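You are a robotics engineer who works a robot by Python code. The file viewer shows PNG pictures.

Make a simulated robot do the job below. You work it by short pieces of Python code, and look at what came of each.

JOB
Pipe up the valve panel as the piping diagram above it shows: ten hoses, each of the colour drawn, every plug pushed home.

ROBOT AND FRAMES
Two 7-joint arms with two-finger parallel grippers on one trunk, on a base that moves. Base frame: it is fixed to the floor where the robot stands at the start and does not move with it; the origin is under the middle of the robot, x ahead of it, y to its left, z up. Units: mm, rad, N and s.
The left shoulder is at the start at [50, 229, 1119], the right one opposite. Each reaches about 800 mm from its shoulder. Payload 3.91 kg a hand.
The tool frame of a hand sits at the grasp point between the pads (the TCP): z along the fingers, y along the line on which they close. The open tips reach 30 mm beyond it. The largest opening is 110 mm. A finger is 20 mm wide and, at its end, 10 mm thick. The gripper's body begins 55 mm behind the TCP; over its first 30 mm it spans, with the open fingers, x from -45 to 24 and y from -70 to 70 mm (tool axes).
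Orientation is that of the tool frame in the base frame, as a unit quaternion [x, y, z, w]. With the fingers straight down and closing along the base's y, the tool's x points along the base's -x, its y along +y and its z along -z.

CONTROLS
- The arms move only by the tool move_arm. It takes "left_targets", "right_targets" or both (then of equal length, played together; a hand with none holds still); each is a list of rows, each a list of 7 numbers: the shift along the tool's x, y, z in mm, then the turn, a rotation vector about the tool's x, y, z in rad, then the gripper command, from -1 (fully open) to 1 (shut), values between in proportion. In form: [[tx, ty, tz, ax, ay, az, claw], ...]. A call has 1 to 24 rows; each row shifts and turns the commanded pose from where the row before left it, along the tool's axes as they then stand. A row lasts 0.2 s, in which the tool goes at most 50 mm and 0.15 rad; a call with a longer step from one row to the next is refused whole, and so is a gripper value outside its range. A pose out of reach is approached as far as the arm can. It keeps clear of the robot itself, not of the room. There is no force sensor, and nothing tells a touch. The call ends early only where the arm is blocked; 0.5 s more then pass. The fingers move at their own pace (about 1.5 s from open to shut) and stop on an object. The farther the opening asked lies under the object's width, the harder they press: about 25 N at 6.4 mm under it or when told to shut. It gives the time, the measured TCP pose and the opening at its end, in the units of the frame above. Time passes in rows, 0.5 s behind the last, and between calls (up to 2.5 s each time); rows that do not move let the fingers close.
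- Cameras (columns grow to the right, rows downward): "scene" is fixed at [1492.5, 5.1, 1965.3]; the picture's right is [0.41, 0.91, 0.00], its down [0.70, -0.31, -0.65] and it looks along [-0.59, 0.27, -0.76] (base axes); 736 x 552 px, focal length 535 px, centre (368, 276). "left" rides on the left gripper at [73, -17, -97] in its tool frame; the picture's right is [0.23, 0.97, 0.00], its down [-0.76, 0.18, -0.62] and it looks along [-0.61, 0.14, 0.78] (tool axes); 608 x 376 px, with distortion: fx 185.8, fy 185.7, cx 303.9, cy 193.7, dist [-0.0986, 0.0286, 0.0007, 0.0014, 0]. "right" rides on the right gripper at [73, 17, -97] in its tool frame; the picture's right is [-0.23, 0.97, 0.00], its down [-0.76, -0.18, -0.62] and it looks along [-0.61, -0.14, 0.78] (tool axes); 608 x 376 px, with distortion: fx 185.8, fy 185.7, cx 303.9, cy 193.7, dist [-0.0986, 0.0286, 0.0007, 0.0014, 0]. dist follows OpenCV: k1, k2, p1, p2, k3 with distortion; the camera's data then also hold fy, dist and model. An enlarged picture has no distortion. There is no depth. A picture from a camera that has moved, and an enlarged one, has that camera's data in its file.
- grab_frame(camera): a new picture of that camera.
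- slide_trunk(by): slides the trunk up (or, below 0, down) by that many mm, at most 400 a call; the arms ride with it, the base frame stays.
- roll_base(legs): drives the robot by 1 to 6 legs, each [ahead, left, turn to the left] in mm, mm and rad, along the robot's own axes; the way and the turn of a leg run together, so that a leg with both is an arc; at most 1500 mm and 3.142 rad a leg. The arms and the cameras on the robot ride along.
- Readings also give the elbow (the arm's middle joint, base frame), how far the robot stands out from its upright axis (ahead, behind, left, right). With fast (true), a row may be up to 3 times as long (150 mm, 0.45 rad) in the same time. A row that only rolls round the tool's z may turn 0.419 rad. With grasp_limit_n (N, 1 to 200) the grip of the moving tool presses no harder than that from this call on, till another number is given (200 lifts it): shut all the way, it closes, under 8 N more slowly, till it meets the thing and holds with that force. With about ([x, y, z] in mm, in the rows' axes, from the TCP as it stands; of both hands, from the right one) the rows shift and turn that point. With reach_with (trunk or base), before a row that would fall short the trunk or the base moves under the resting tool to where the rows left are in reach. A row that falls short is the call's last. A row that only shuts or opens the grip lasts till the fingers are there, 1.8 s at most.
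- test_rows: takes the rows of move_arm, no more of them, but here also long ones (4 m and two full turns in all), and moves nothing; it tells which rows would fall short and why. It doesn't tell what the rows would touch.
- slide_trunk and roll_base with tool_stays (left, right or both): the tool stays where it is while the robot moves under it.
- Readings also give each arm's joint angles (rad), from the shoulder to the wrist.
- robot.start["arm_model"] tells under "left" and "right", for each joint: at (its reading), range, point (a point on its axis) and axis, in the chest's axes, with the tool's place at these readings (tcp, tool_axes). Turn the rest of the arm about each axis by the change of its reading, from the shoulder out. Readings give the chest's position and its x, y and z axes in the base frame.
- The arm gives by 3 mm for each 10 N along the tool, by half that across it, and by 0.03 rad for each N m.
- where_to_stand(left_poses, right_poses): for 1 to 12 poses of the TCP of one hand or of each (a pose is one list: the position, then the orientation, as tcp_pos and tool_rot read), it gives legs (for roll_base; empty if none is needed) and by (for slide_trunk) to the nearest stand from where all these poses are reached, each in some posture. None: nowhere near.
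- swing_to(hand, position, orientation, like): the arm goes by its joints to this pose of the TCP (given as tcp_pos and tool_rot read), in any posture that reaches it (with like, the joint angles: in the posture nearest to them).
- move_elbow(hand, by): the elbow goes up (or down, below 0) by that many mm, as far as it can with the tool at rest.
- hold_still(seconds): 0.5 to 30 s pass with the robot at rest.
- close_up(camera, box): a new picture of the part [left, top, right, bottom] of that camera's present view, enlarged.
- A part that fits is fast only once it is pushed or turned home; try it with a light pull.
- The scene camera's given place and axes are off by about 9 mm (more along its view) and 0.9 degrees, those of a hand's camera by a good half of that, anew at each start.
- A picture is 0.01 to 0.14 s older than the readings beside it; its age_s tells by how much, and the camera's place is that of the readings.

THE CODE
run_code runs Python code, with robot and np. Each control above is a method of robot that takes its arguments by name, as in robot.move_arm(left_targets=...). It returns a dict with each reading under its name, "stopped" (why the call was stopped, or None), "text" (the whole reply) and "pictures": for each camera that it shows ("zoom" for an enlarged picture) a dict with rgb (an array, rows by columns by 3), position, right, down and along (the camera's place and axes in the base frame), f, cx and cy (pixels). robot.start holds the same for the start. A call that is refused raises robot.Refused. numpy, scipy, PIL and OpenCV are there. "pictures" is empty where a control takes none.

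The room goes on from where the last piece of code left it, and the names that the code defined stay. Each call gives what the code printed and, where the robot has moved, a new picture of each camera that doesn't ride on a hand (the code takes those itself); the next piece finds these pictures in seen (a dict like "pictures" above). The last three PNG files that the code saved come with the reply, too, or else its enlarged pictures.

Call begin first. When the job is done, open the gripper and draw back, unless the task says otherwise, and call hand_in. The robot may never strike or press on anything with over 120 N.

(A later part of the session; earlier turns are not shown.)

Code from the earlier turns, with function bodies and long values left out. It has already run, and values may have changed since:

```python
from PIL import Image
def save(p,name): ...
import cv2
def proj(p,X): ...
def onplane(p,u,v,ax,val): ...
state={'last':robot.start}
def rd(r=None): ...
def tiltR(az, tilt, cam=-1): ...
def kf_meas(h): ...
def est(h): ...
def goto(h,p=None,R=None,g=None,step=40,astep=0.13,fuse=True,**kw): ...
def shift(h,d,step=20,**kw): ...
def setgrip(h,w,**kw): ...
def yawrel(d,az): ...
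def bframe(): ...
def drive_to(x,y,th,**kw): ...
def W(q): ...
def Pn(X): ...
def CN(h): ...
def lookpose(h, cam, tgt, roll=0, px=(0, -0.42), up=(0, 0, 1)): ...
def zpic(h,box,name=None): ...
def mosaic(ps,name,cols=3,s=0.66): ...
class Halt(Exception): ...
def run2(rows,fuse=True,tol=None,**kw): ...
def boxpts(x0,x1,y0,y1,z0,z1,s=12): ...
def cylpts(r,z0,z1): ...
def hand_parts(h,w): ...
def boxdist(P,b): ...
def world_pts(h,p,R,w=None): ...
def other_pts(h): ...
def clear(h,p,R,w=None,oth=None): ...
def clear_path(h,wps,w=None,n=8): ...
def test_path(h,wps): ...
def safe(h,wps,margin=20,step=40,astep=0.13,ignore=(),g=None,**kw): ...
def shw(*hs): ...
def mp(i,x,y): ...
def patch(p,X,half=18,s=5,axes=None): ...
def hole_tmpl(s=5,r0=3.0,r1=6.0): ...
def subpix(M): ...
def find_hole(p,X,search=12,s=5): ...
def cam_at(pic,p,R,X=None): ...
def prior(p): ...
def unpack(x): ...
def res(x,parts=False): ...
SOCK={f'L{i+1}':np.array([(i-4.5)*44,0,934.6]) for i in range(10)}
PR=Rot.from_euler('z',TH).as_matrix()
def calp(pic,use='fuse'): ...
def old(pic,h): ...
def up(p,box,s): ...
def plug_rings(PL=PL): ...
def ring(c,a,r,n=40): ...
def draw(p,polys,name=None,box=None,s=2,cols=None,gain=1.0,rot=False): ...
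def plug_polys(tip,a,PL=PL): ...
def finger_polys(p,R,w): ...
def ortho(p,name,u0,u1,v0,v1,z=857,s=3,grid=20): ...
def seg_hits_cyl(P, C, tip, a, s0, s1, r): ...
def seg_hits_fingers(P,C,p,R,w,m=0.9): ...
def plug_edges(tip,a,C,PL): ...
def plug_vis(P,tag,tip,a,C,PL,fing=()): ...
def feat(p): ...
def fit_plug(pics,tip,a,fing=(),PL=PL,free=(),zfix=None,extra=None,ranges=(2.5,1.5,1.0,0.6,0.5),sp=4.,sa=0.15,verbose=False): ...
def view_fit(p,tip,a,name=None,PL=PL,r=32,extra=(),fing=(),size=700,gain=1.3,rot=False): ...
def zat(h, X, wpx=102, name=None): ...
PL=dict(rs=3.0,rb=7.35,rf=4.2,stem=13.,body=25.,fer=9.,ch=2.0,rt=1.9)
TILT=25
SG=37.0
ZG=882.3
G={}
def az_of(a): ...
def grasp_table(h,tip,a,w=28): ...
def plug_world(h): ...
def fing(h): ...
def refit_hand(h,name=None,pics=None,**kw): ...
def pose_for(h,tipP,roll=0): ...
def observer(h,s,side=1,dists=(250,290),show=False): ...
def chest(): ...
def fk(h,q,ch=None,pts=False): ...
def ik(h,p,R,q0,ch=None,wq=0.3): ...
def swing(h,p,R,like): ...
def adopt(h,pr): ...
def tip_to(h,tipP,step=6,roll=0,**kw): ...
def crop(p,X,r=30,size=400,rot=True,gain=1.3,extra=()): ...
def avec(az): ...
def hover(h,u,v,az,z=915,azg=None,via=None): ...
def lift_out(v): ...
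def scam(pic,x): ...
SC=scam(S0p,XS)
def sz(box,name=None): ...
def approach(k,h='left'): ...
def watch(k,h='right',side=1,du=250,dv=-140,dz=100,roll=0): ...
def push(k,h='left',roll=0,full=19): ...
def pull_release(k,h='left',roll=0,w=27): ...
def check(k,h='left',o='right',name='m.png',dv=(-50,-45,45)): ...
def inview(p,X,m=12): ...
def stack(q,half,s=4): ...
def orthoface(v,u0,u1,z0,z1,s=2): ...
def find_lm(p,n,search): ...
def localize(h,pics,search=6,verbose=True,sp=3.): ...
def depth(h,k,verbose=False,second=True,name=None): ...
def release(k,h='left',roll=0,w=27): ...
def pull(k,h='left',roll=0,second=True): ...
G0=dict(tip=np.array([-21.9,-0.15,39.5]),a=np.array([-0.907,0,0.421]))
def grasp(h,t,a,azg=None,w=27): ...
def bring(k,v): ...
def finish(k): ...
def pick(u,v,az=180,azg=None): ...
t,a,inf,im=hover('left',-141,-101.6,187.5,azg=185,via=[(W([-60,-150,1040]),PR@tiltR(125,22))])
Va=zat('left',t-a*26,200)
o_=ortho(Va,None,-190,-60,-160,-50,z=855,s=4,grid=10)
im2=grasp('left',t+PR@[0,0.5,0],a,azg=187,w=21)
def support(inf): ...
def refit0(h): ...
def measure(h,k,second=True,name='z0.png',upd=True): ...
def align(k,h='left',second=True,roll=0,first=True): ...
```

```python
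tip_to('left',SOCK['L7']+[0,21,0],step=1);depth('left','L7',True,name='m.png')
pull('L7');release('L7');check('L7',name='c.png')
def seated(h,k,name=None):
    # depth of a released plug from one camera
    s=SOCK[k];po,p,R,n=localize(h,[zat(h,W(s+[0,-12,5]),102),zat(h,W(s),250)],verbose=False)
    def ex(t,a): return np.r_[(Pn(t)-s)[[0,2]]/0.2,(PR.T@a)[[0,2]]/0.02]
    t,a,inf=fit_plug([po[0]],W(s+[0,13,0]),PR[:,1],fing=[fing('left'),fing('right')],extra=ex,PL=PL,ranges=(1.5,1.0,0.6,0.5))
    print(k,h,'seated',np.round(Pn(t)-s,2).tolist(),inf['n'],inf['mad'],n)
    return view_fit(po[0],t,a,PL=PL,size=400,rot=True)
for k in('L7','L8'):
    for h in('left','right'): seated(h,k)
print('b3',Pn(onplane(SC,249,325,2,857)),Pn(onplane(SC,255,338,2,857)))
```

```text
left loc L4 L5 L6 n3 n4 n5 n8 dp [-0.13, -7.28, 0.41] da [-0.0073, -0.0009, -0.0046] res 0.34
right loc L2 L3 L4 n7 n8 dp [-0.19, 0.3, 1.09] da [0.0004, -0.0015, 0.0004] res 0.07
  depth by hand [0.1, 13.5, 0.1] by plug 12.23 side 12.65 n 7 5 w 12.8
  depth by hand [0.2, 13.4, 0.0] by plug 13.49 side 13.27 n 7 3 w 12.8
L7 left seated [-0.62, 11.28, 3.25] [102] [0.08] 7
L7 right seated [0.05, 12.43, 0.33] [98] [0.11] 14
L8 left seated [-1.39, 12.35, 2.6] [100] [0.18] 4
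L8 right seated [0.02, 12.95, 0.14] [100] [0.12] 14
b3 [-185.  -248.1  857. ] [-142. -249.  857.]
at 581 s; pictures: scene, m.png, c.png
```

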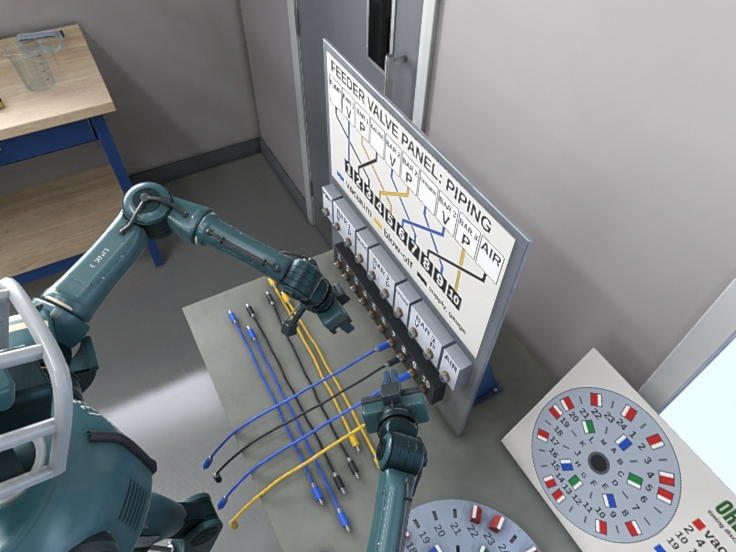

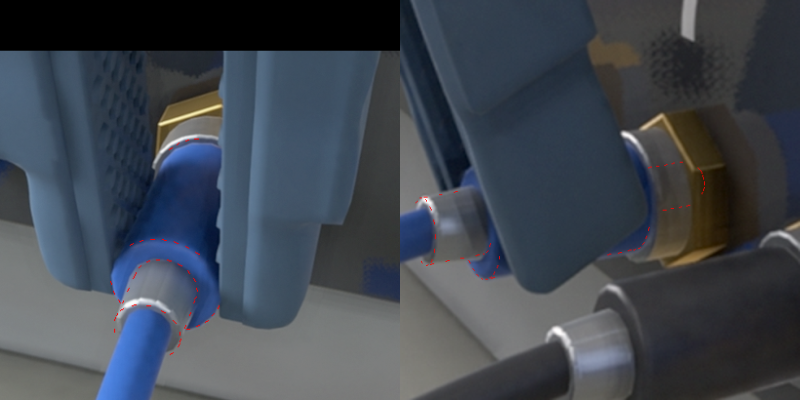

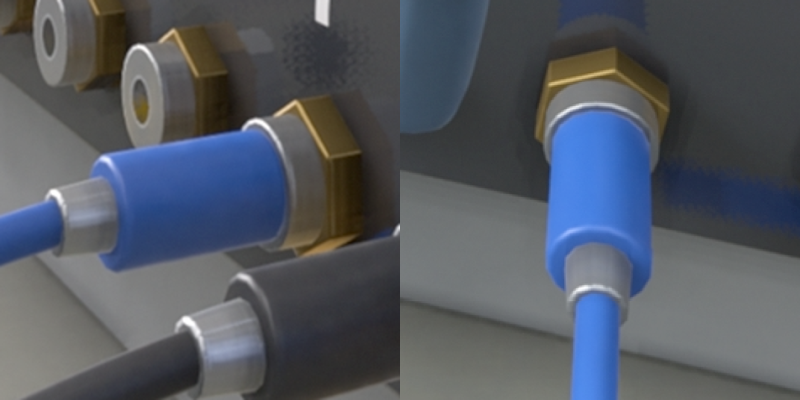

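```python
def push(k,h='left',roll=0,full=19.5,second=True):
    s=SOCK[k]
    tip_to(h,s+[0,-2,0],step=2,roll=roll);tip_to(h,s+[0,5,0],step=2,roll=roll)
    d1,d0,pic=depth(h,k,second=False)
    if d0<1.8: raise Halt('not entered')
    tip_to(h,s+[0,full,0],step=2,roll=roll);rd(robot.hold_still(seconds=0.5))
    d1,d0,pic=depth(h,k,second=second)
    return min(d0,d1+0.8)
safe('right',[(W([400,-180,1140]),PR@tiltR(130,45))],margin=25)
t,a,inf,im=hover('left',-185,-248,179,via=[(W([-60,-200,1040]),PR@tiltR(125,22))])
Va=zat('left',t-a*16,200);o_=ortho(Va,None,-240,-110,-300,-190,z=854,s=4,grid=10)
Image.fromarray(np.hstack([cv2.resize(im,(440,440)),o_[:440]])).save('m.png')
```

```text
on table [-184.3 -252.7  857.2] -179.3 [100] [0.1]
at 586 s; pictures: scene, m.png
```

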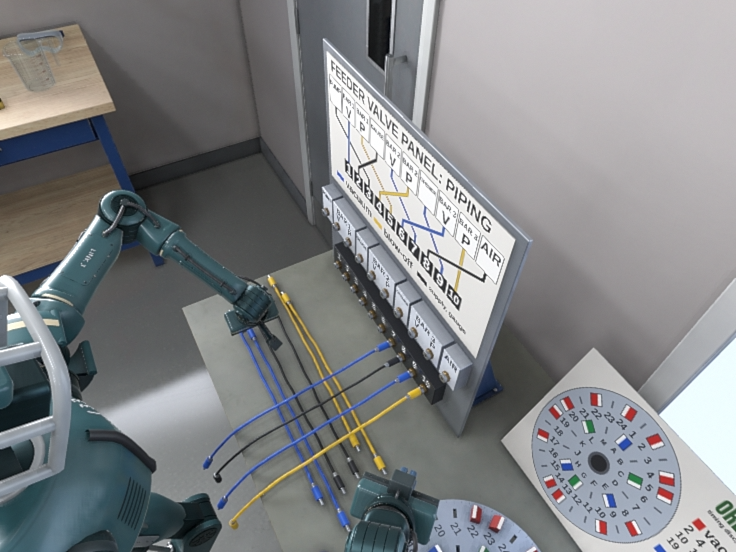

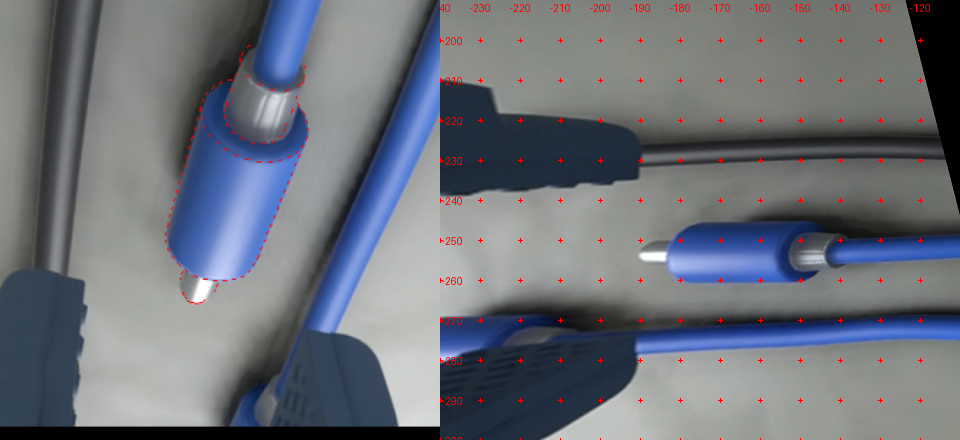

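```python
Rg=PR@tiltR(az_of(a),TILT);p=t-a*6;p[2]=ZG+0.4
setgrip('left',11)
goto('left',p+[0,0,18],Rg,step=12);goto('left',p,Rg,step=5)
zat('left',t-a*20,130,'z1.png')
setgrip('left',25)
p=t-a*SG;p[2]=ZG;goto('left',p,Rg,step=5)
r=setgrip('left',0);print(r['left_width'])
if not 12<r['left_width']<14.2: raise Halt('width')
shift('left',[0,0,25],step=12);rd(robot.hold_still(seconds=0.5))
save(dict(rgb=refit0('left')),'m.png')
```

```text
12.5
in tool [-22.8   0.1  40.8] [-0.902, 0.005, 0.432] [48] [0.08]
at 594 s; pictures: scene, z1.png, m.png
```

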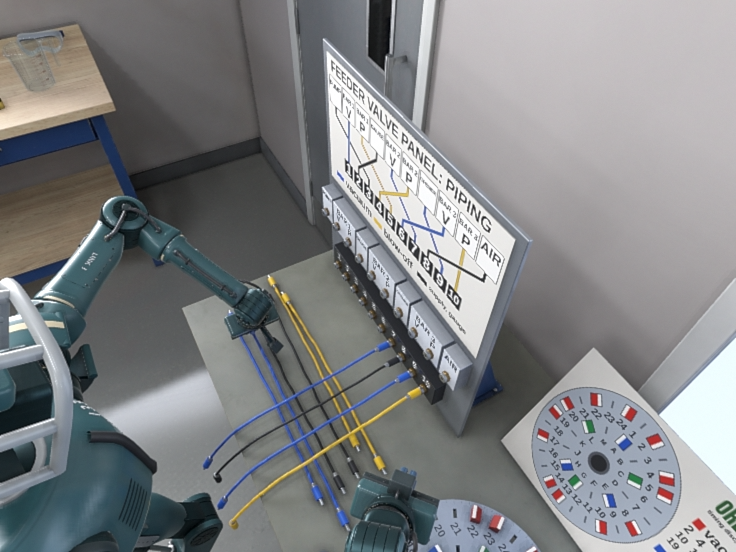

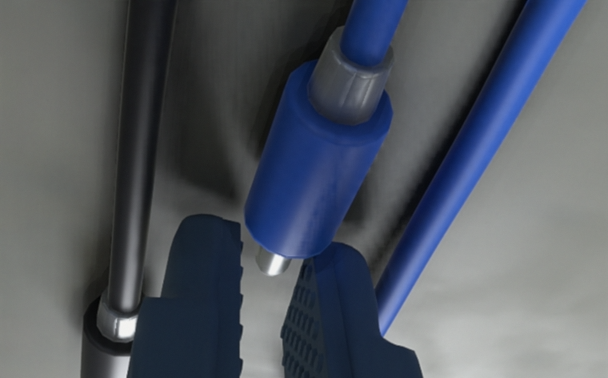

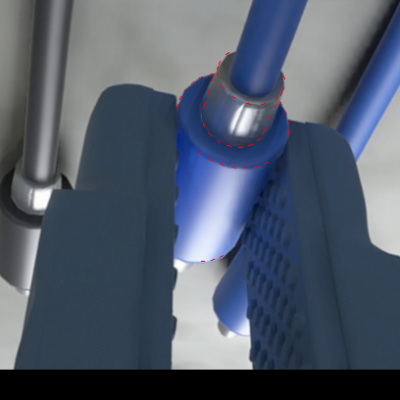

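```python
def insert_lower(k,v):
    bring(k,v);approach(k);watch(k);align(k);finish(k)
insert_lower('L6',-252)
```

```text
left loc L2 L3 L4 dp [-1.06, 0.84, 1.1] da [0.0002, -0.0012, 0.0002] res 0.08
right loc L4 L5 L6 n5 n6 n7 dp [-0.36, 1.06, -0.36] da [-0.001, 0.0022, 0.0001] res 0.21
tip-socket [-0.66, -21.17, 1.49] axis [0.001, 1.0, 0.014] in tool [-23.35, 0.08, 40.53] [-0.908, 0.004, 0.419] [47, 65] [0.18, 0.12]
left loc L2 L3 L4 n2 dp [0.03, 0.24, -1.04] da [0.0006, -0.0033, 0.0005] res 0.14
right loc L6 n5 n6 n7 dp [-0.56, 1.55, -0.51] da [-0.0013, 0.0025, 0.0003] res 0.17
tip-socket [0.52, -4.79, -0.66] axis [0.005, 1.0, -0.0] in tool [-23.02, -0.35, 39.97] [-0.908, -0.002, 0.419] [50, 58] [0.17, 0.18]
left loc L2 L3 L4 n2 n3 n4 dp [1.13, -0.97, 1.73] da [0.0016, 0.0019, -0.0004] res 0.14
right loc L6 n5 n6 n7 dp [-0.5, 1.47, -0.71] da [-0.0016, 0.0031, -0.0001] res 0.17
tip-socket [0.68, -3.98, 0.85] axis [-0.003, 1.0, 0.003] in tool [-23.66, 0.06, 41.31] [-0.908, 0.002, 0.418] [43, 59] [0.16, 0.14]
left loc L2 L3 L4 n2 n4 dp [-0.26, 1.08, -0.97] da [-0.0022, -0.0003, -0.0039] res 0.19
right loc L6 n5 n6 n7 dp [-0.58, 1.64, -0.66] da [-0.0019, 0.0033, 0.0005] res 0.22
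tip-socket [0.23, -3.72, -0.49] axis [0.008, 1.0, -0.007] in tool [-23.13, -0.27, 40.44] [-0.906, -0.002, 0.422] [48, 58] [0.15, 0.19]
  depth by hand [0.3, 2.8, 0.4] by plug 3.36 side None n 7 0 w 12.5
  depth by hand [0.2, 13.0, 0.3] by plug 11.85 side 12.61 n 7 5 w 12.5
  depth by hand [-0.0, 13.2, -0.1] by plug 13.27 side 12.47 n 7 4 w 12.5
at 641 s; pictures: scene, z0.png, c.png
```

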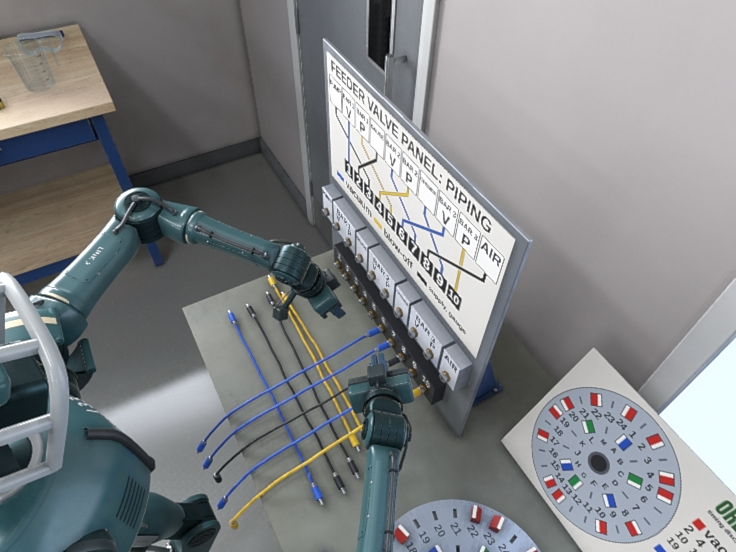

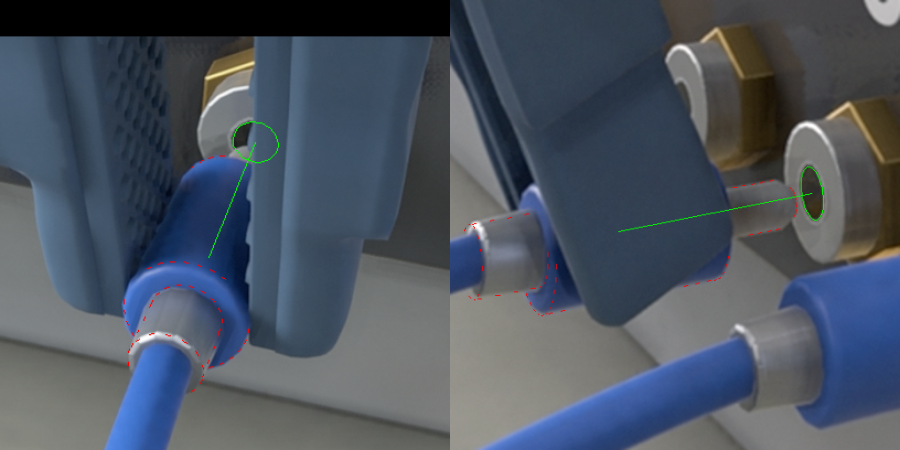

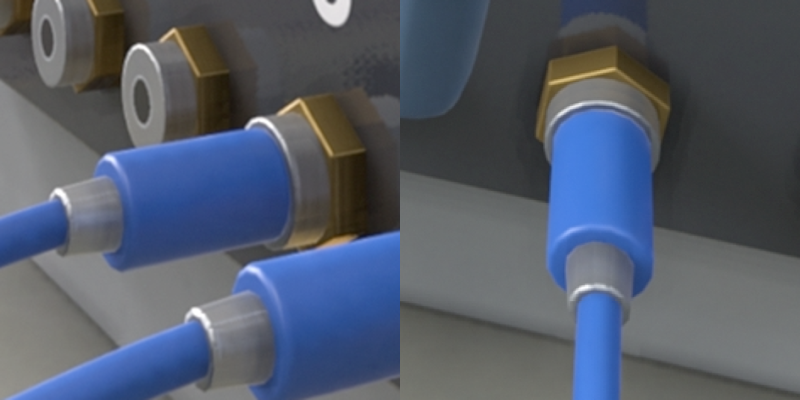

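```python
pick(-314,-144,180)
insert_lower('L5',-144)
```

```text
on table [-314.8 -143.7  857.6] 178.9 [97] [0.1]
width 12.9 plug in tool [-22.8  -0.3  37.9] [-0.909, -0.001, 0.416]
in tool [-21.1   0.   38.8] [-0.906, 0.004, 0.423] [57] [0.11]
left loc L1 L2 L3 dp [-0.35, 0.81, 1.08] da [0.0001, 0.0005, -0.0005] res 0.02
right loc L3 L4 L5 n4 n5 n6 dp [0.79, 0.49, 1.16] da [-0.0003, -0.0038, 0.0004] res 0.26
tip-socket [-0.16, -20.88, 1.86] axis [0.015, 1.0, 0.013] in tool [-21.24, -0.46, 38.68] [-0.911, -0.01, 0.413] [55, 70] [0.11, 0.13]
left loc L1 L2 L3 n1 dp [0.15, -0.62, 0.22] da [0.0018, -0.0018, 0.0013] res 0.15
right loc L5 n4 n5 n6 dp [0.02, 1.23, 0.67] da [-0.0009, -0.0028, 0.0009] res 0.13
tip-socket [-0.28, -4.36, -0.22] axis [-0.011, 1.0, -0.003] in tool [-21.69, -0.03, 39.42] [-0.909, -0.0, 0.417] [54, 65] [0.16, 0.21]
  depth by hand [-0.2, 4.6, -0.2] by plug 3.95 side None n 7 0 w 12.9
  depth by hand [-0.2, 13.7, -0.2] by plug 13.11 side 12.54 n 7 4 w 12.9
  depth by hand [-0.2, 13.6, -0.2] by plug 12.85 side 12.64 n 7 4 w 12.9
at 697 s; pictures: scene, m.png, z0.png, c.png
```

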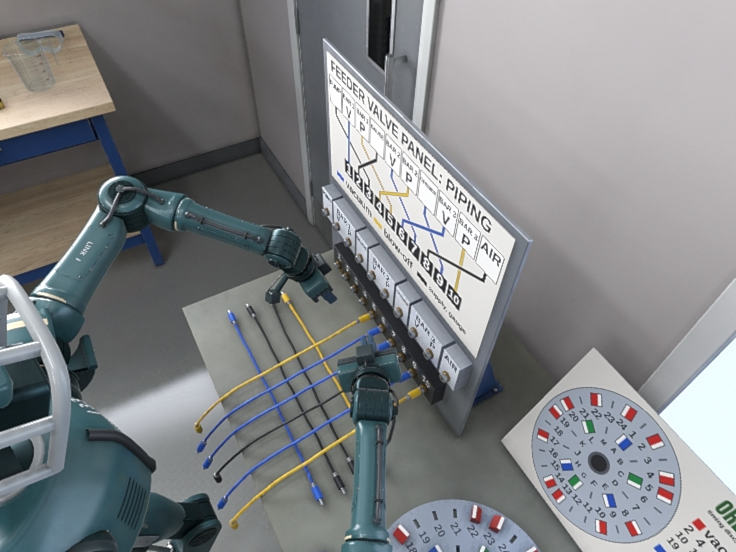

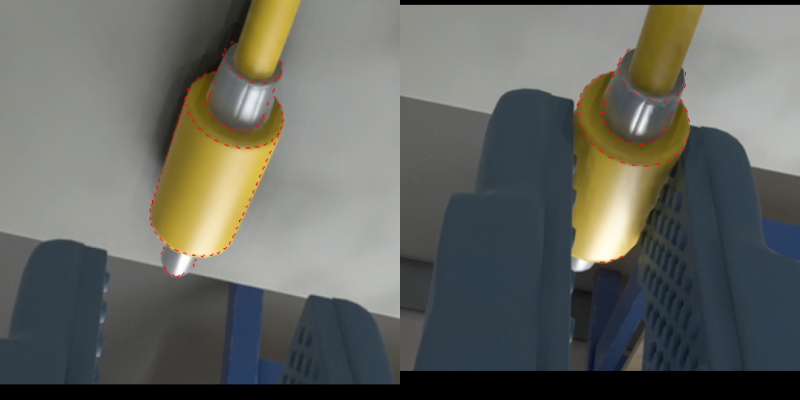

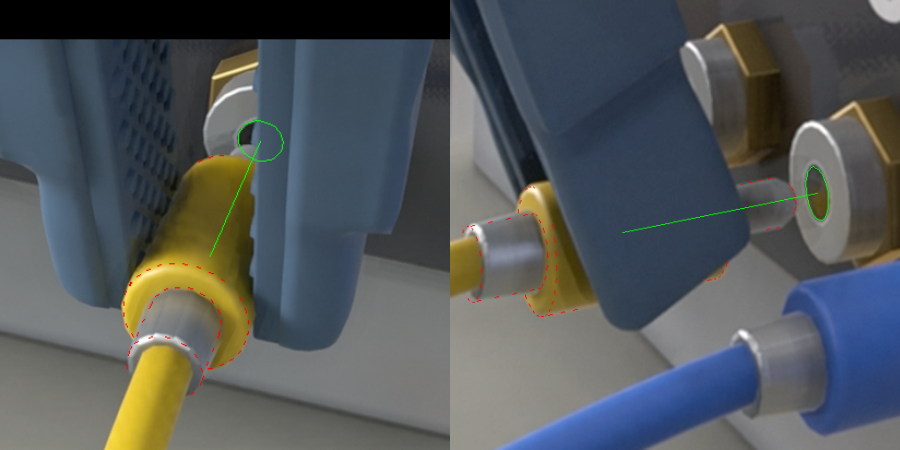

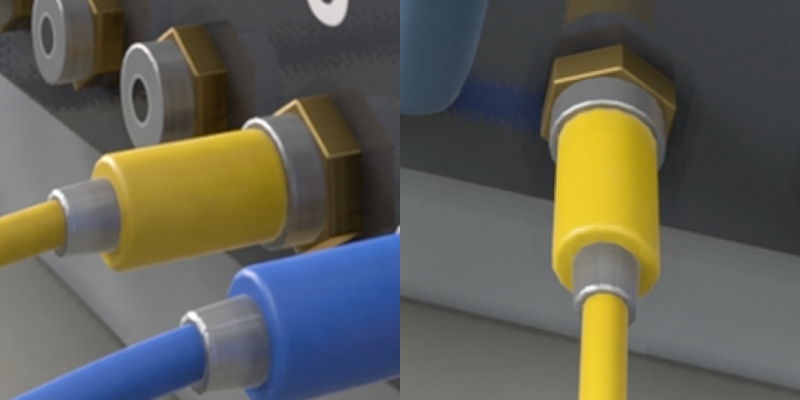

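```python
def lift_out(v):
    vv=min(v,-120)
    safe('left',[(W([-390,vv,918]),PR@tiltR(178,22)),(W([-460,vv,1000]),PR@tiltR(170,20)),(W([-430,min(vv,-150),1200]),PR@tiltR(150,35)),(W([-330,min(vv+30,-180),1440]),PR@tiltR(115,62))],step=22,margin=15)
pick(-245,-120,180)
insert_lower('L4',-120)
```

```text
on table [-247.2 -120.6  857.4] -179.0 [28] [0.18]
Traceback (most recent call last):
  File "code98", line 5, in <module>
    pick(-245,-120,180)
    ~~~~^^^^^^^^^^^^^^^
  File "code89", line 10, in pick
    save(dict(rgb=im),'m.png');raise Halt('poor fit')
                               ^^^^^^^^^^^^^^^^^^^^^^
Halt: poor fit
at 705 s; pictures: scene, m.png
```

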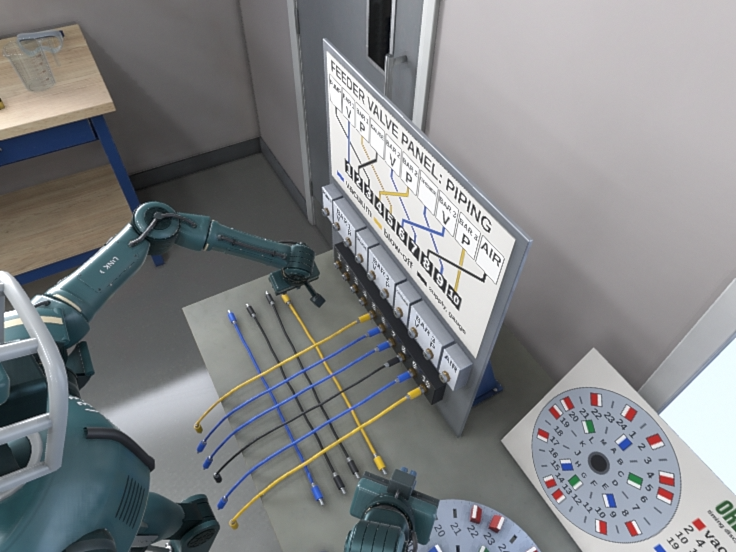

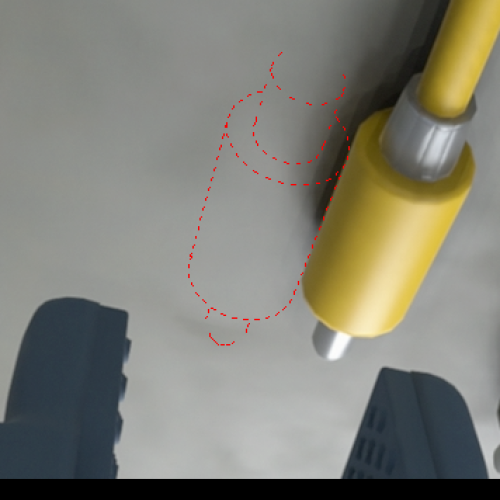

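```python
for n,uv in dict(y1=(283,293),k2=(268,291),k1=(248,304),b2=(230,310)).items(): print(n,Pn(onplane(SC,*uv,2,857)))
t,a,inf,im=hover('left',-246,-137,181)
if inf['mad'][0]>0.16 or inf['n'][0]<70: save(dict(rgb=im),'m.png');raise Halt('poor fit')
im2=grasp('left',t,a);mosaic([cv2.resize(im,(400,400)),im2],'m.png',2,1)
insert_lower('L4',-135)
```

```text
y1 [-238.  -133.8  857. ]
k2 [-262.6 -165.7  857. ]
k1 [-247.5 -226.8  857. ]
b2 [-251.2 -273.8  857. ]
on table [-245.3 -134.5  857.3] -178.0 [98] [0.08]
width 12.7 plug in tool [-23.   0.  38.] [-0.906, 0.0, 0.424]
in tool [-22.8   0.   39.7] [-0.906, 0.004, 0.424] [47] [0.07]
left loc L1 L2 dp [-0.9, 0.19, 0.82] da [0.0001, 0.0003, -0.0001] res 0.01
right loc L2 L3 L4 n4 n5 dp [1.53, 1.96, -0.69] da [-0.0004, 0.0003, 0.0003] res 0.08
tip-socket [-0.44, -22.24, 0.99] axis [0.002, 1.0, -0.001] in tool [-22.56, 0.01, 39.61] [-0.905, 0.003, 0.425] [50, 61] [0.15, 0.16]
left loc L1 L2 n1 n6 dp [0.86, -0.35, 0.91] da [0.0013, -0.0007, 0.0039] res 0.41
right loc L4 n3 n4 n5 dp [1.53, 1.94, -0.64] da [-0.0002, 0.0004, -0.0008] res 0.03
tip-socket [0.83, -4.41, 0.87] axis [-0.001, 1.0, 0.003] in tool [-22.89, -0.08, 39.86] [-0.906, 0.0, 0.423] [48, 59] [0.12, 0.11]
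left loc L1 L2 dp [0.1, -0.16, -0.44] da [-0.0, -0.0005, 0.0003] res 0.03
right loc L4 n3 n4 n5 dp [1.25, 2.23, -0.68] da [-0.0006, -0.0001, -0.0006] res 0.11
tip-socket [0.29, -4.29, -0.19] axis [0.004, 1.0, 0.005] in tool [-23.06, -0.26, 39.67] [-0.908, -0.004, 0.419] [49, 59] [0.14, 0.18]
  depth by hand [0.1, 4.1, 0.0] by plug 3.64 side None n 5 0 w 12.7
  depth by hand [0.0, 13.5, -0.0] by plug 13.18 side 13.02 n 6 3 w 12.7
  depth by hand [0.1, 13.5, -0.1] by plug 13.29 side 12.9 n 5 2 w 12.7
at 766 s; pictures: scene, m.png, z0.png, c.png
```

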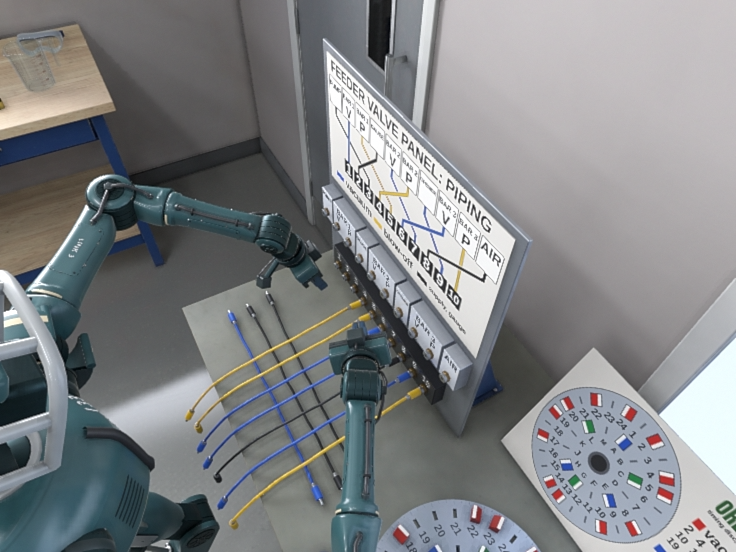

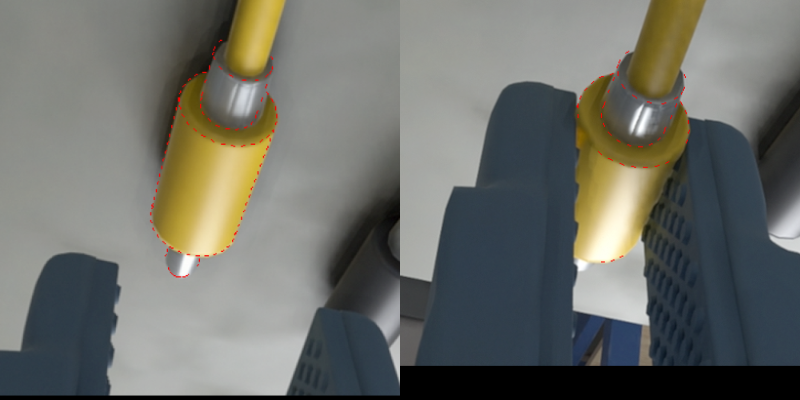

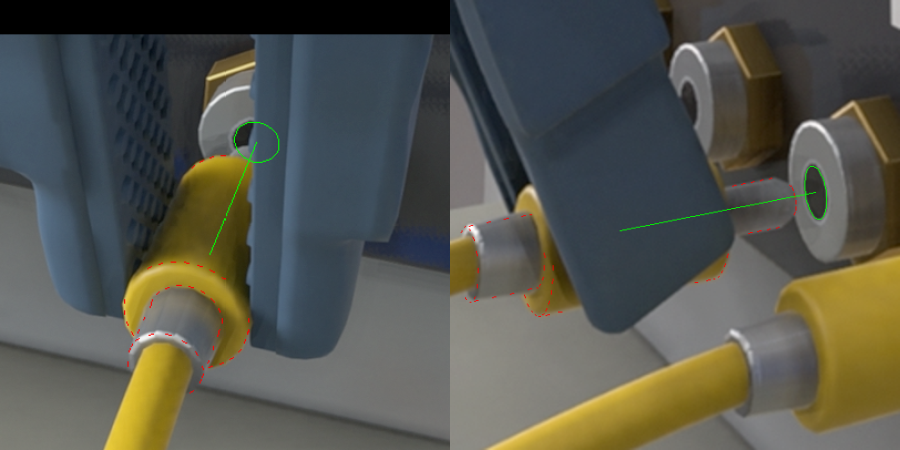

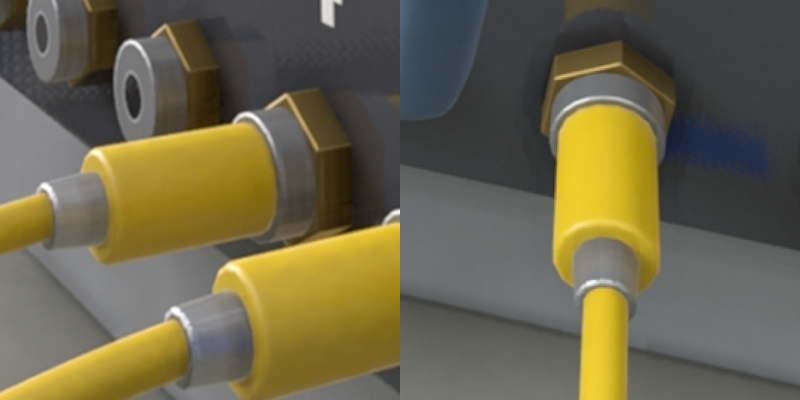

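```python
def align2(k,h='left',side=1):
    s=SOCK[k]
    tip_to(h,s+[7*side,-20,0])
    e,ax,pics,pr=measure(h,k,name=None);adopt(h,pr)
    if abs(e[0]-7*side)>6 or abs(e[2])>6: raise Halt('far off')
    return align(k,h,first=False)
pick(-265,-169,179)
bring('L3',-170);approach('L3');watch('L3');align2('L3')
```

```text
on table [-265.4 -170.3  857.4] 178.5 [103] [0.09]
width 12.8 plug in tool [-23.   -0.2  38.2] [-0.905, -0.0, 0.425]
in tool [-22.7  -0.   39.9] [-0.904, 0.0, 0.427] [48] [0.09]
left loc L1 n6 dp [0.16, 1.45, 1.46] da [0.0002, 0.0003, -0.0002] res 0.01
right loc L2 L3 n3 n4 dp [-0.01, 1.41, 1.03] da [0.0013, 0.0027, -0.0022] res 0.28
tip-socket [7.9, -19.15, 2.69] axis [0.018, 1.0, 0.021] in tool [-22.71, -0.78, 38.54] [-0.912, -0.018, 0.409] [47, 60] [0.15, 0.17]
left loc L1 n6 dp [-0.09, -0.91, -0.89] da [-0.0003, 0.0029, -0.0012] res 0.03
right loc L3 n2 n3 n4 dp [0.15, 1.06, 1.34] da [0.0019, 0.0009, -0.0029] res 0.13
tip-socket [-0.27, -5.49, -1.21] axis [-0.002, 1.0, -0.003] in tool [-22.51, -0.63, 38.8] [-0.911, -0.015, 0.411] [48, 59] [0.12, 0.14]
left loc L1 n6 dp [-0.91, 0.97, -0.3] da [-0.0001, 0.0019, -0.0006] res 0.03
right loc L3 n2 n3 n4 dp [0.01, 1.22, 1.31] da [0.0015, 0.0009, -0.0027] res 0.12
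tip-socket [-1.0, -3.29, -0.29] axis [-0.003, 1.0, -0.002] in tool [-22.46, -0.57, 38.77] [-0.911, -0.011, 0.413] [49, 61] [0.14, 0.17]
left loc L1 n6 dp [0.07, 0.06, -0.47] da [0.0002, -0.0061, 0.0019] res 0.06
right loc L3 n2 n3 n4 dp [0.07, 1.19, 1.29] da [0.0015, 0.0009, -0.0028] res 0.11
tip-socket [0.16, -4.03, -0.42] axis [-0.003, 1.0, -0.004] in tool [-22.32, -0.57, 38.63] [-0.909, -0.011, 0.416] [51, 63] [0.16, 0.21]
at 821 s; pictures: scene, m.png, z0.png
```

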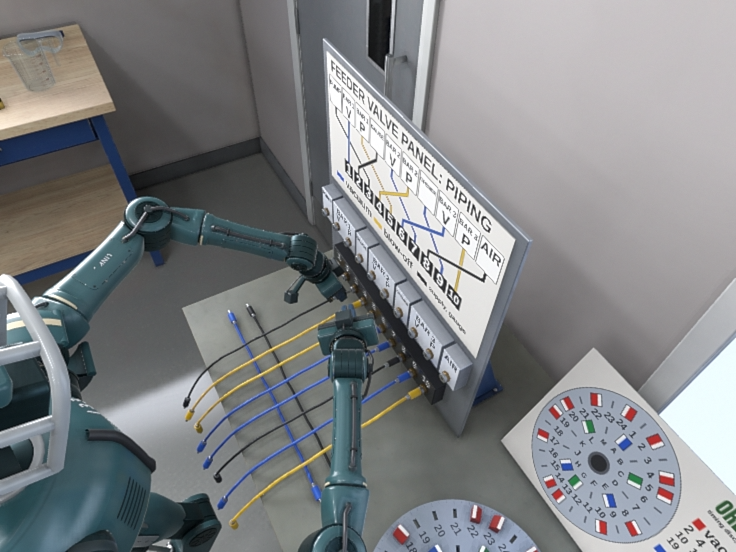

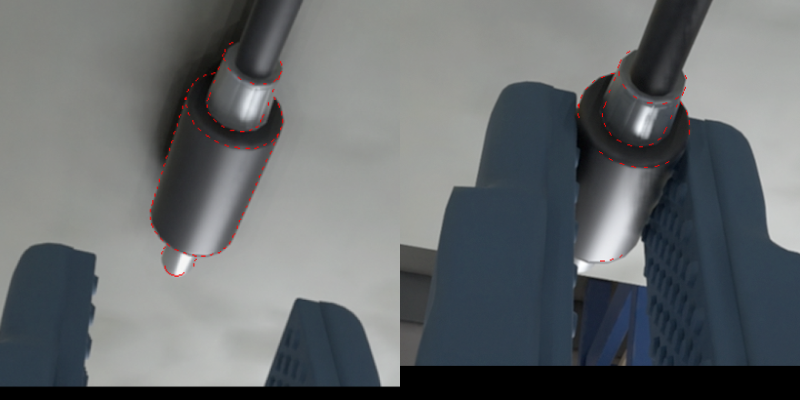

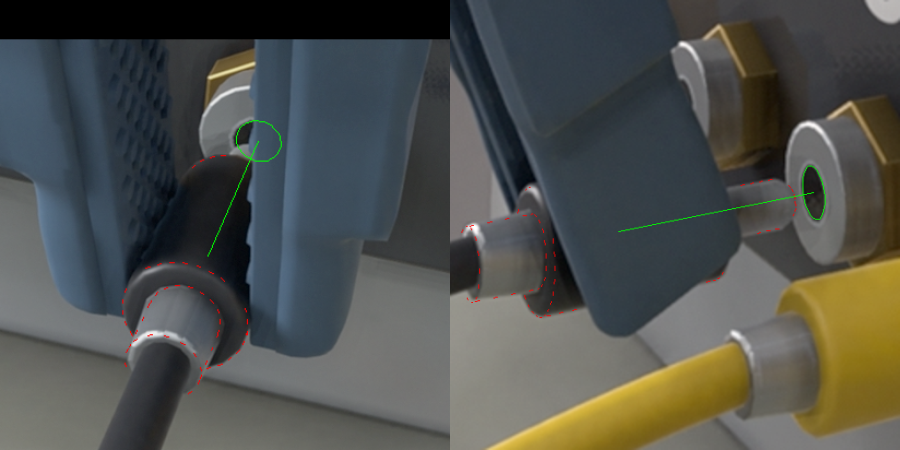

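```python
finish('L3')
pick(-251,-229,180)
```

```text
depth by hand [0.4, 3.4, 0.4] by plug 4.38 side None n 4 0 w 12.7
  depth by hand [0.2, 12.8, 0.2] by plug 12.72 side 12.09 n 5 2 w 12.7
  depth by hand [0.2, 12.6, 0.2] by plug 12.55 side 12.25 n 4 2 w 12.7
on table [-250.4 -228.8  857.4] -178.4 [97] [0.09]
width 12.8 plug in tool [-22.9  -0.1  38.2] [-0.906, 0.0, 0.424]
in tool [-23.8   0.1  41. ] [-0.903, 0.005, 0.43] [46] [0.08]
at 846 s; pictures: scene, c.png, m.png
```

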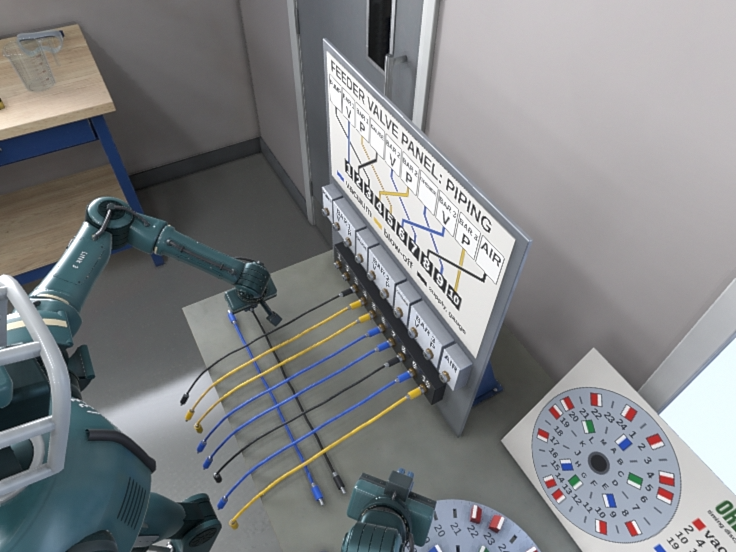

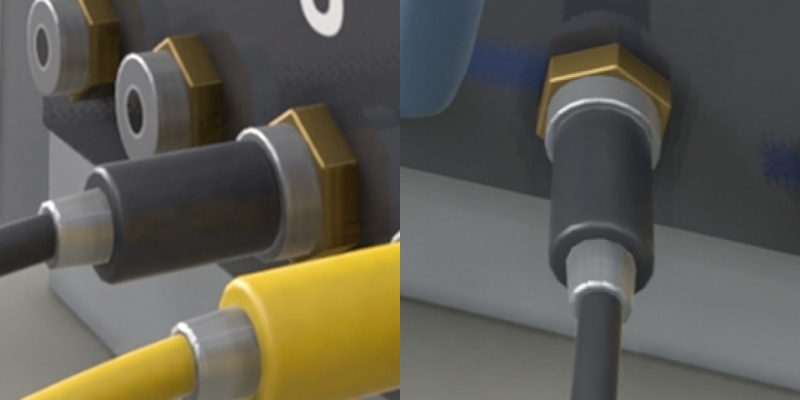

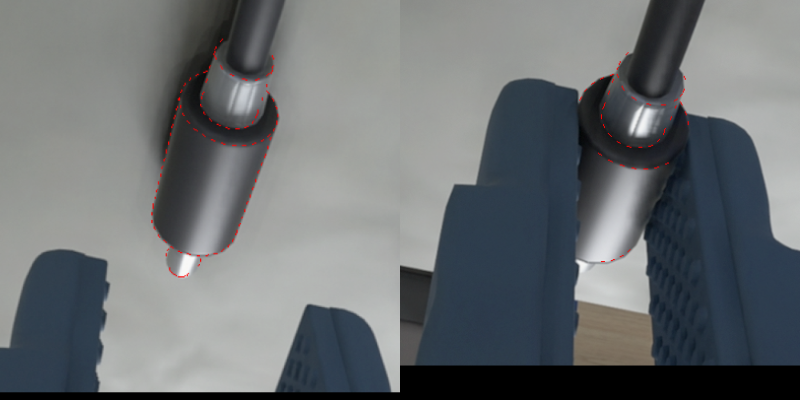

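```python
def align2(k,h='left',side=1,off=10):
    s=SOCK[k]
    tip_to(h,s+[off*side,-22,0])
    e,ax,pics,pr=measure(h,k,name=None);adopt(h,pr)
    if abs(e[0]-off*side)>6 or abs(e[2])>6: raise Halt('far off')
    return align(k,h,first=False)
bring('L2',-229);approach('L2');watch('L2');align2('L2')
```

```text
left loc n5 dp [-1.0, 0.98, 1.37] da [0.0002, -0.0003, 0.0003] res 0.01
right loc L1 L2 n2 n3 dp [2.04, 1.11, 0.72] da [0.0009, 0.0002, -0.0017] res 0.17
tip-socket [9.36, -20.75, 1.81] axis [0.013, 1.0, 0.021] in tool [-24.26, -0.29, 40.73] [-0.912, -0.009, 0.411] [44, 65] [0.17, 0.11]
left loc n5 dp [0.6, -0.65, -0.71] da [-0.0001, 0.0002, -0.0002] res 0.0
right loc L2 n1 n2 n3 dp [1.91, 0.94, 0.93] da [0.0009, -0.0001, -0.0022] res 0.13
tip-socket [0.64, -6.34, -0.39] axis [-0.003, 1.0, -0.008] in tool [-23.3, -0.32, 39.95] [-0.908, -0.006, 0.418] [47, 55] [0.2, 0.12]
at 880 s; pictures: scene, z0.png
```

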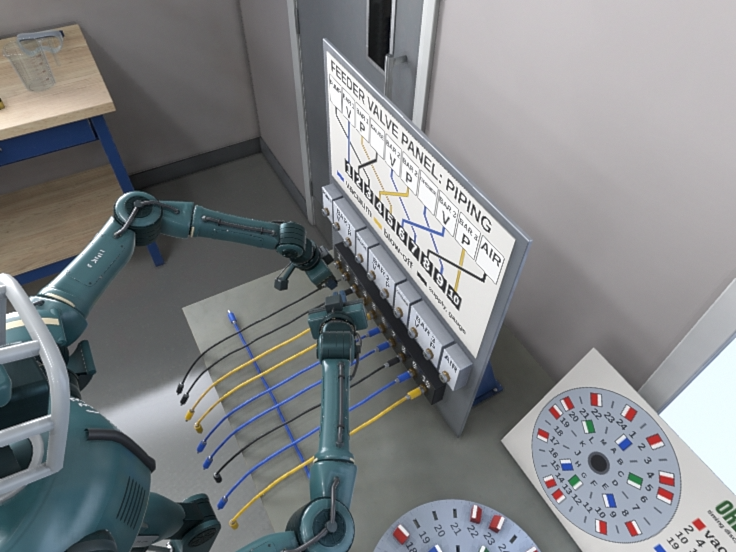

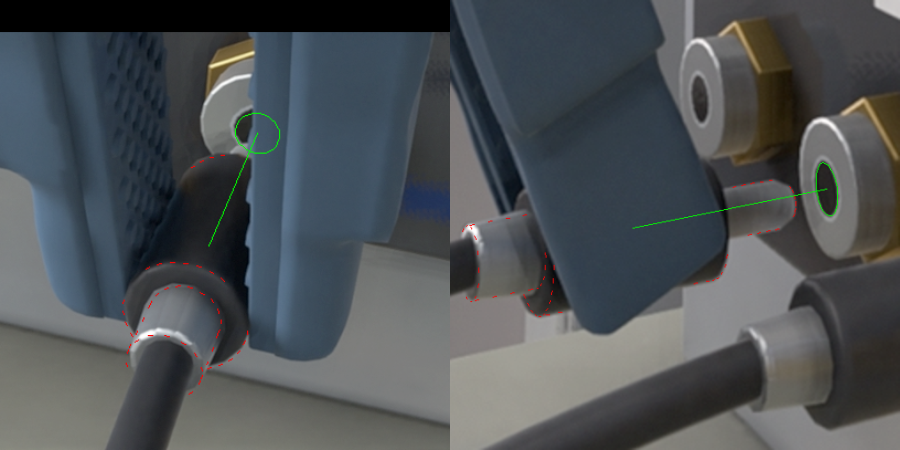

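```python
finish('L2')
pick(-253,-276,181)
```

```text
depth by hand [0.1, 2.8, 0.4] by plug 4.38 side None n 2 0 w 12.8
  depth by hand [0.1, 12.5, 0.2] by plug 12.35 side 12.79 n 3 2 w 12.8
Traceback (most recent call last):
  File "code103", line 2, in <module>
    finish('L2')
    ~~~~~~^^^^^^
  File "code89", line 4, in finish
    if d<12.5: raise Halt('not home')
               ^^^^^^^^^^^^^^^^^^^^^^
Halt: not home
at 887 s; pictures: scene, 1022_zoom.png, 1023_zoom.png, 1024_zoom.png
```

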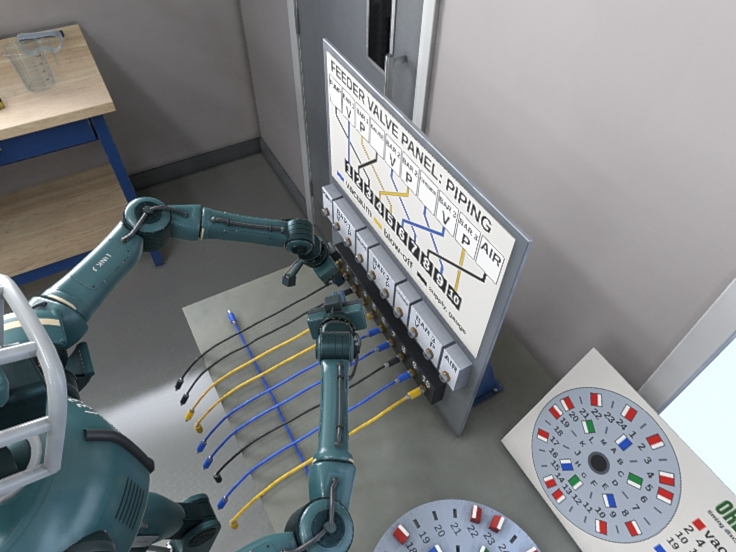

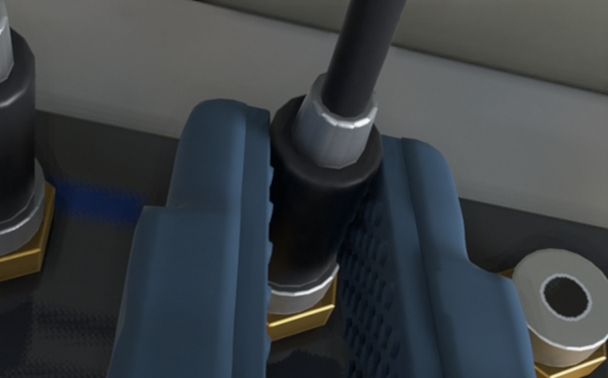

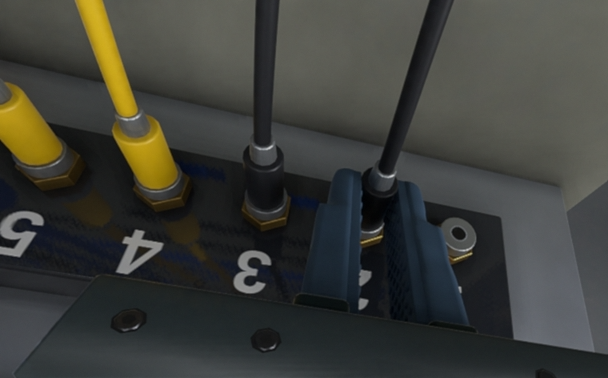

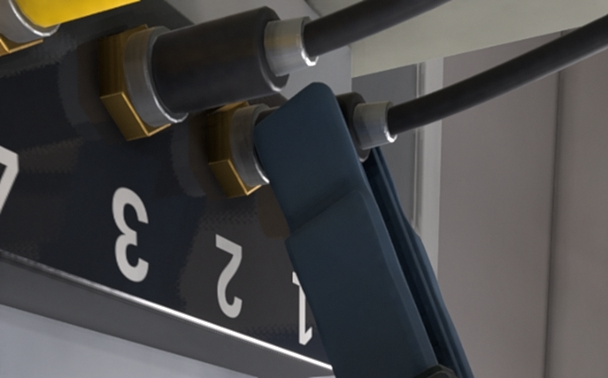

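```python
def seat(k,h='left',roll=0,d0=None,second=True):
    s=SOCK[k]
    if d0 is None: _,d0,_=depth(h,k,second=False)
    tip_to(h,s+[0,21.5,0],step=1,roll=roll);p1,d1,_=depth(h,k,second=second)
    if d1-d0>0.5 or d1<12: raise Halt('still moving')
    tip_to(h,s+[0,10.5,0],step=3,roll=roll);p2,d2,_=depth(h,k,second=second)
    if d1-d2>0.7 or p2<11.9: raise Halt('came out')
def finish(k,h='left',roll=0,second=True,dv=(-50,-45,45)):
    s=SOCK[k]
    tip_to(h,s+[0,-2,0],step=2,roll=roll);tip_to(h,s+[0,5,0],step=2,roll=roll)
    d1,d0,pic=depth(h,k,second=False)
    if d0<1.8: raise Halt('not entered')
    tip_to(h,s+[0,19.5,0],step=2,roll=roll)
    seat(k,h,roll,second=second);release(k,h,roll);check(k,h,'right' if h=='left' else 'left',name='c.png',dv=dv)
seat('L2');release('L2');check('L2',name='c.png')
pick(-253,-276,181)
```

```text
depth by hand [0.1, 12.5, 0.1] by plug 12.41 side None n 3 0 w 12.8
  depth by hand [0.0, 12.6, 0.1] by plug 12.55 side 12.81 n 3 2 w 12.8
  depth by hand [0.0, 11.7, 0.2] by plug 11.32 side 12.69 n 2 3 w 12.8
Traceback (most recent call last):
  File "code104", line 16, in <module>
    seat('L2');release('L2');check('L2',name='c.png')
    ~~~~^^^^^^
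  File "code104", line 8, in seat
    if d1-d2>0.7 or p2<11.9: raise Halt('came out')
                             ^^^^^^^^^^^^^^^^^^^^^^
Halt: came out
at 890 s; pictures: scene, 1033_zoom.png, 1034_zoom.png, 1035_zoom.png
```

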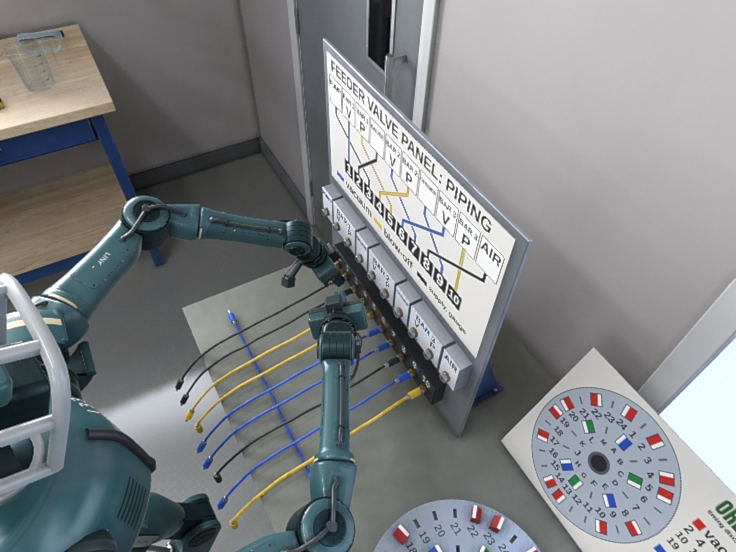

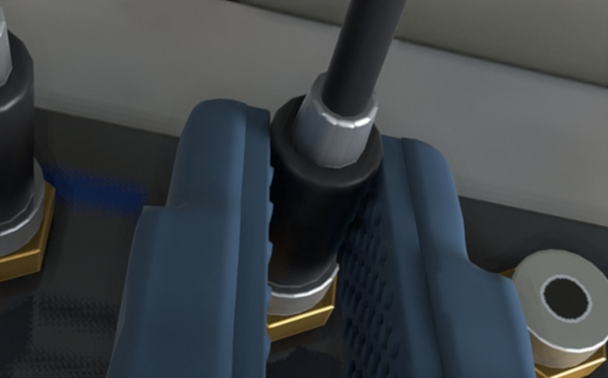

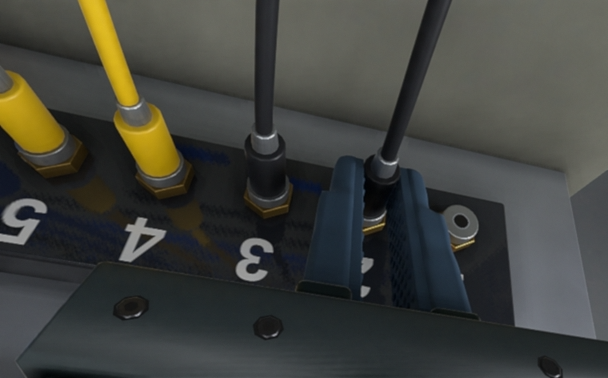

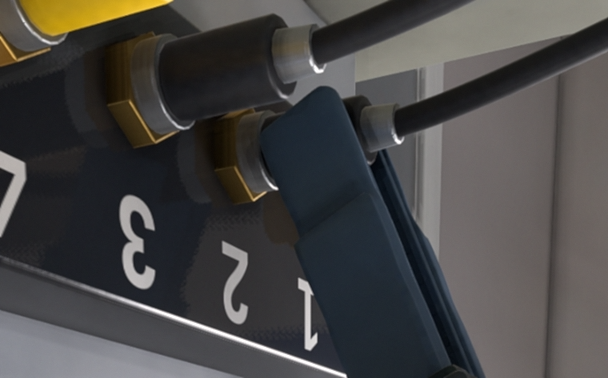

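```python
def pshift(pa,pb,X,r=5.):
    # shift in mm, across the view, of the picture patch round X between two pictures of one camera
    c=proj(pa,X);sc=pa['f']/((X-pa['position'])@pa['along']);h=int(r*sc);m=int(3*sc)
    g=np.arange(-h-m,h+m+1);U,V=np.meshgrid(g,g)
    def cut(p): return cv2.remap(p['rgb'].astype(np.float32),((c[0]+U-pa['cx'])*p['f']/pa['f']+p['cx']).astype(np.float32),((c[1]+V-pa['cy'])*p['f']/pa['f']+p['cy']).astype(np.float32),cv2.INTER_LINEAR,borderMode=cv2.BORDER_REPLICATE)
    M=cv2.matchTemplate(cut(pb),cut(pa)[m:-m,m:-m],cv2.TM_CCOEFF_NORMED);i,j,s_=subpix(M)
    return np.array([i-m,j-m])/sc
def seat(k,h='left',roll=0,second=True):
    s=SOCK[k];_,d0,pa=depth(h,k,second=False)
    def rel(pb): return float(np.linalg.norm(pshift(pa,pb,W(s+[-2.5 if h=='left' else 2.5,7,10]),3.5)-pshift(pa,pb,W(s+[0,-27,3]))))
    tip_to(h,s+[0,21.5,0],step=1,roll=roll);p1,d1,pb=depth(h,k,second=second);m1=rel(pb)
    tip_to(h,s+[0,10.5,0],step=3,roll=roll);p2,d2,pc=depth(h,k,second=second);m2=rel(pc)
    print('  plug against socket moved: more push',round(m1,2),'pull',round(m2,2))
    if m1>0.35 or m2>0.4 or max(d1,p1)<12.2: raise Halt('not seated?')
release('L2');check('L2',name='c.png')
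pick(-253,-276,181)
```

```text
on table [-252.2 -275.7  857.4] 179.3 [99] [0.07]
width 13.1 plug in tool [-23.   -0.2  38.1] [-0.906, -0.001, 0.424]
in tool [-24.3   0.1  40.7] [-0.902, 0.005, 0.432] [44] [0.1]
at 906 s; pictures: scene, c.png, m.png
```

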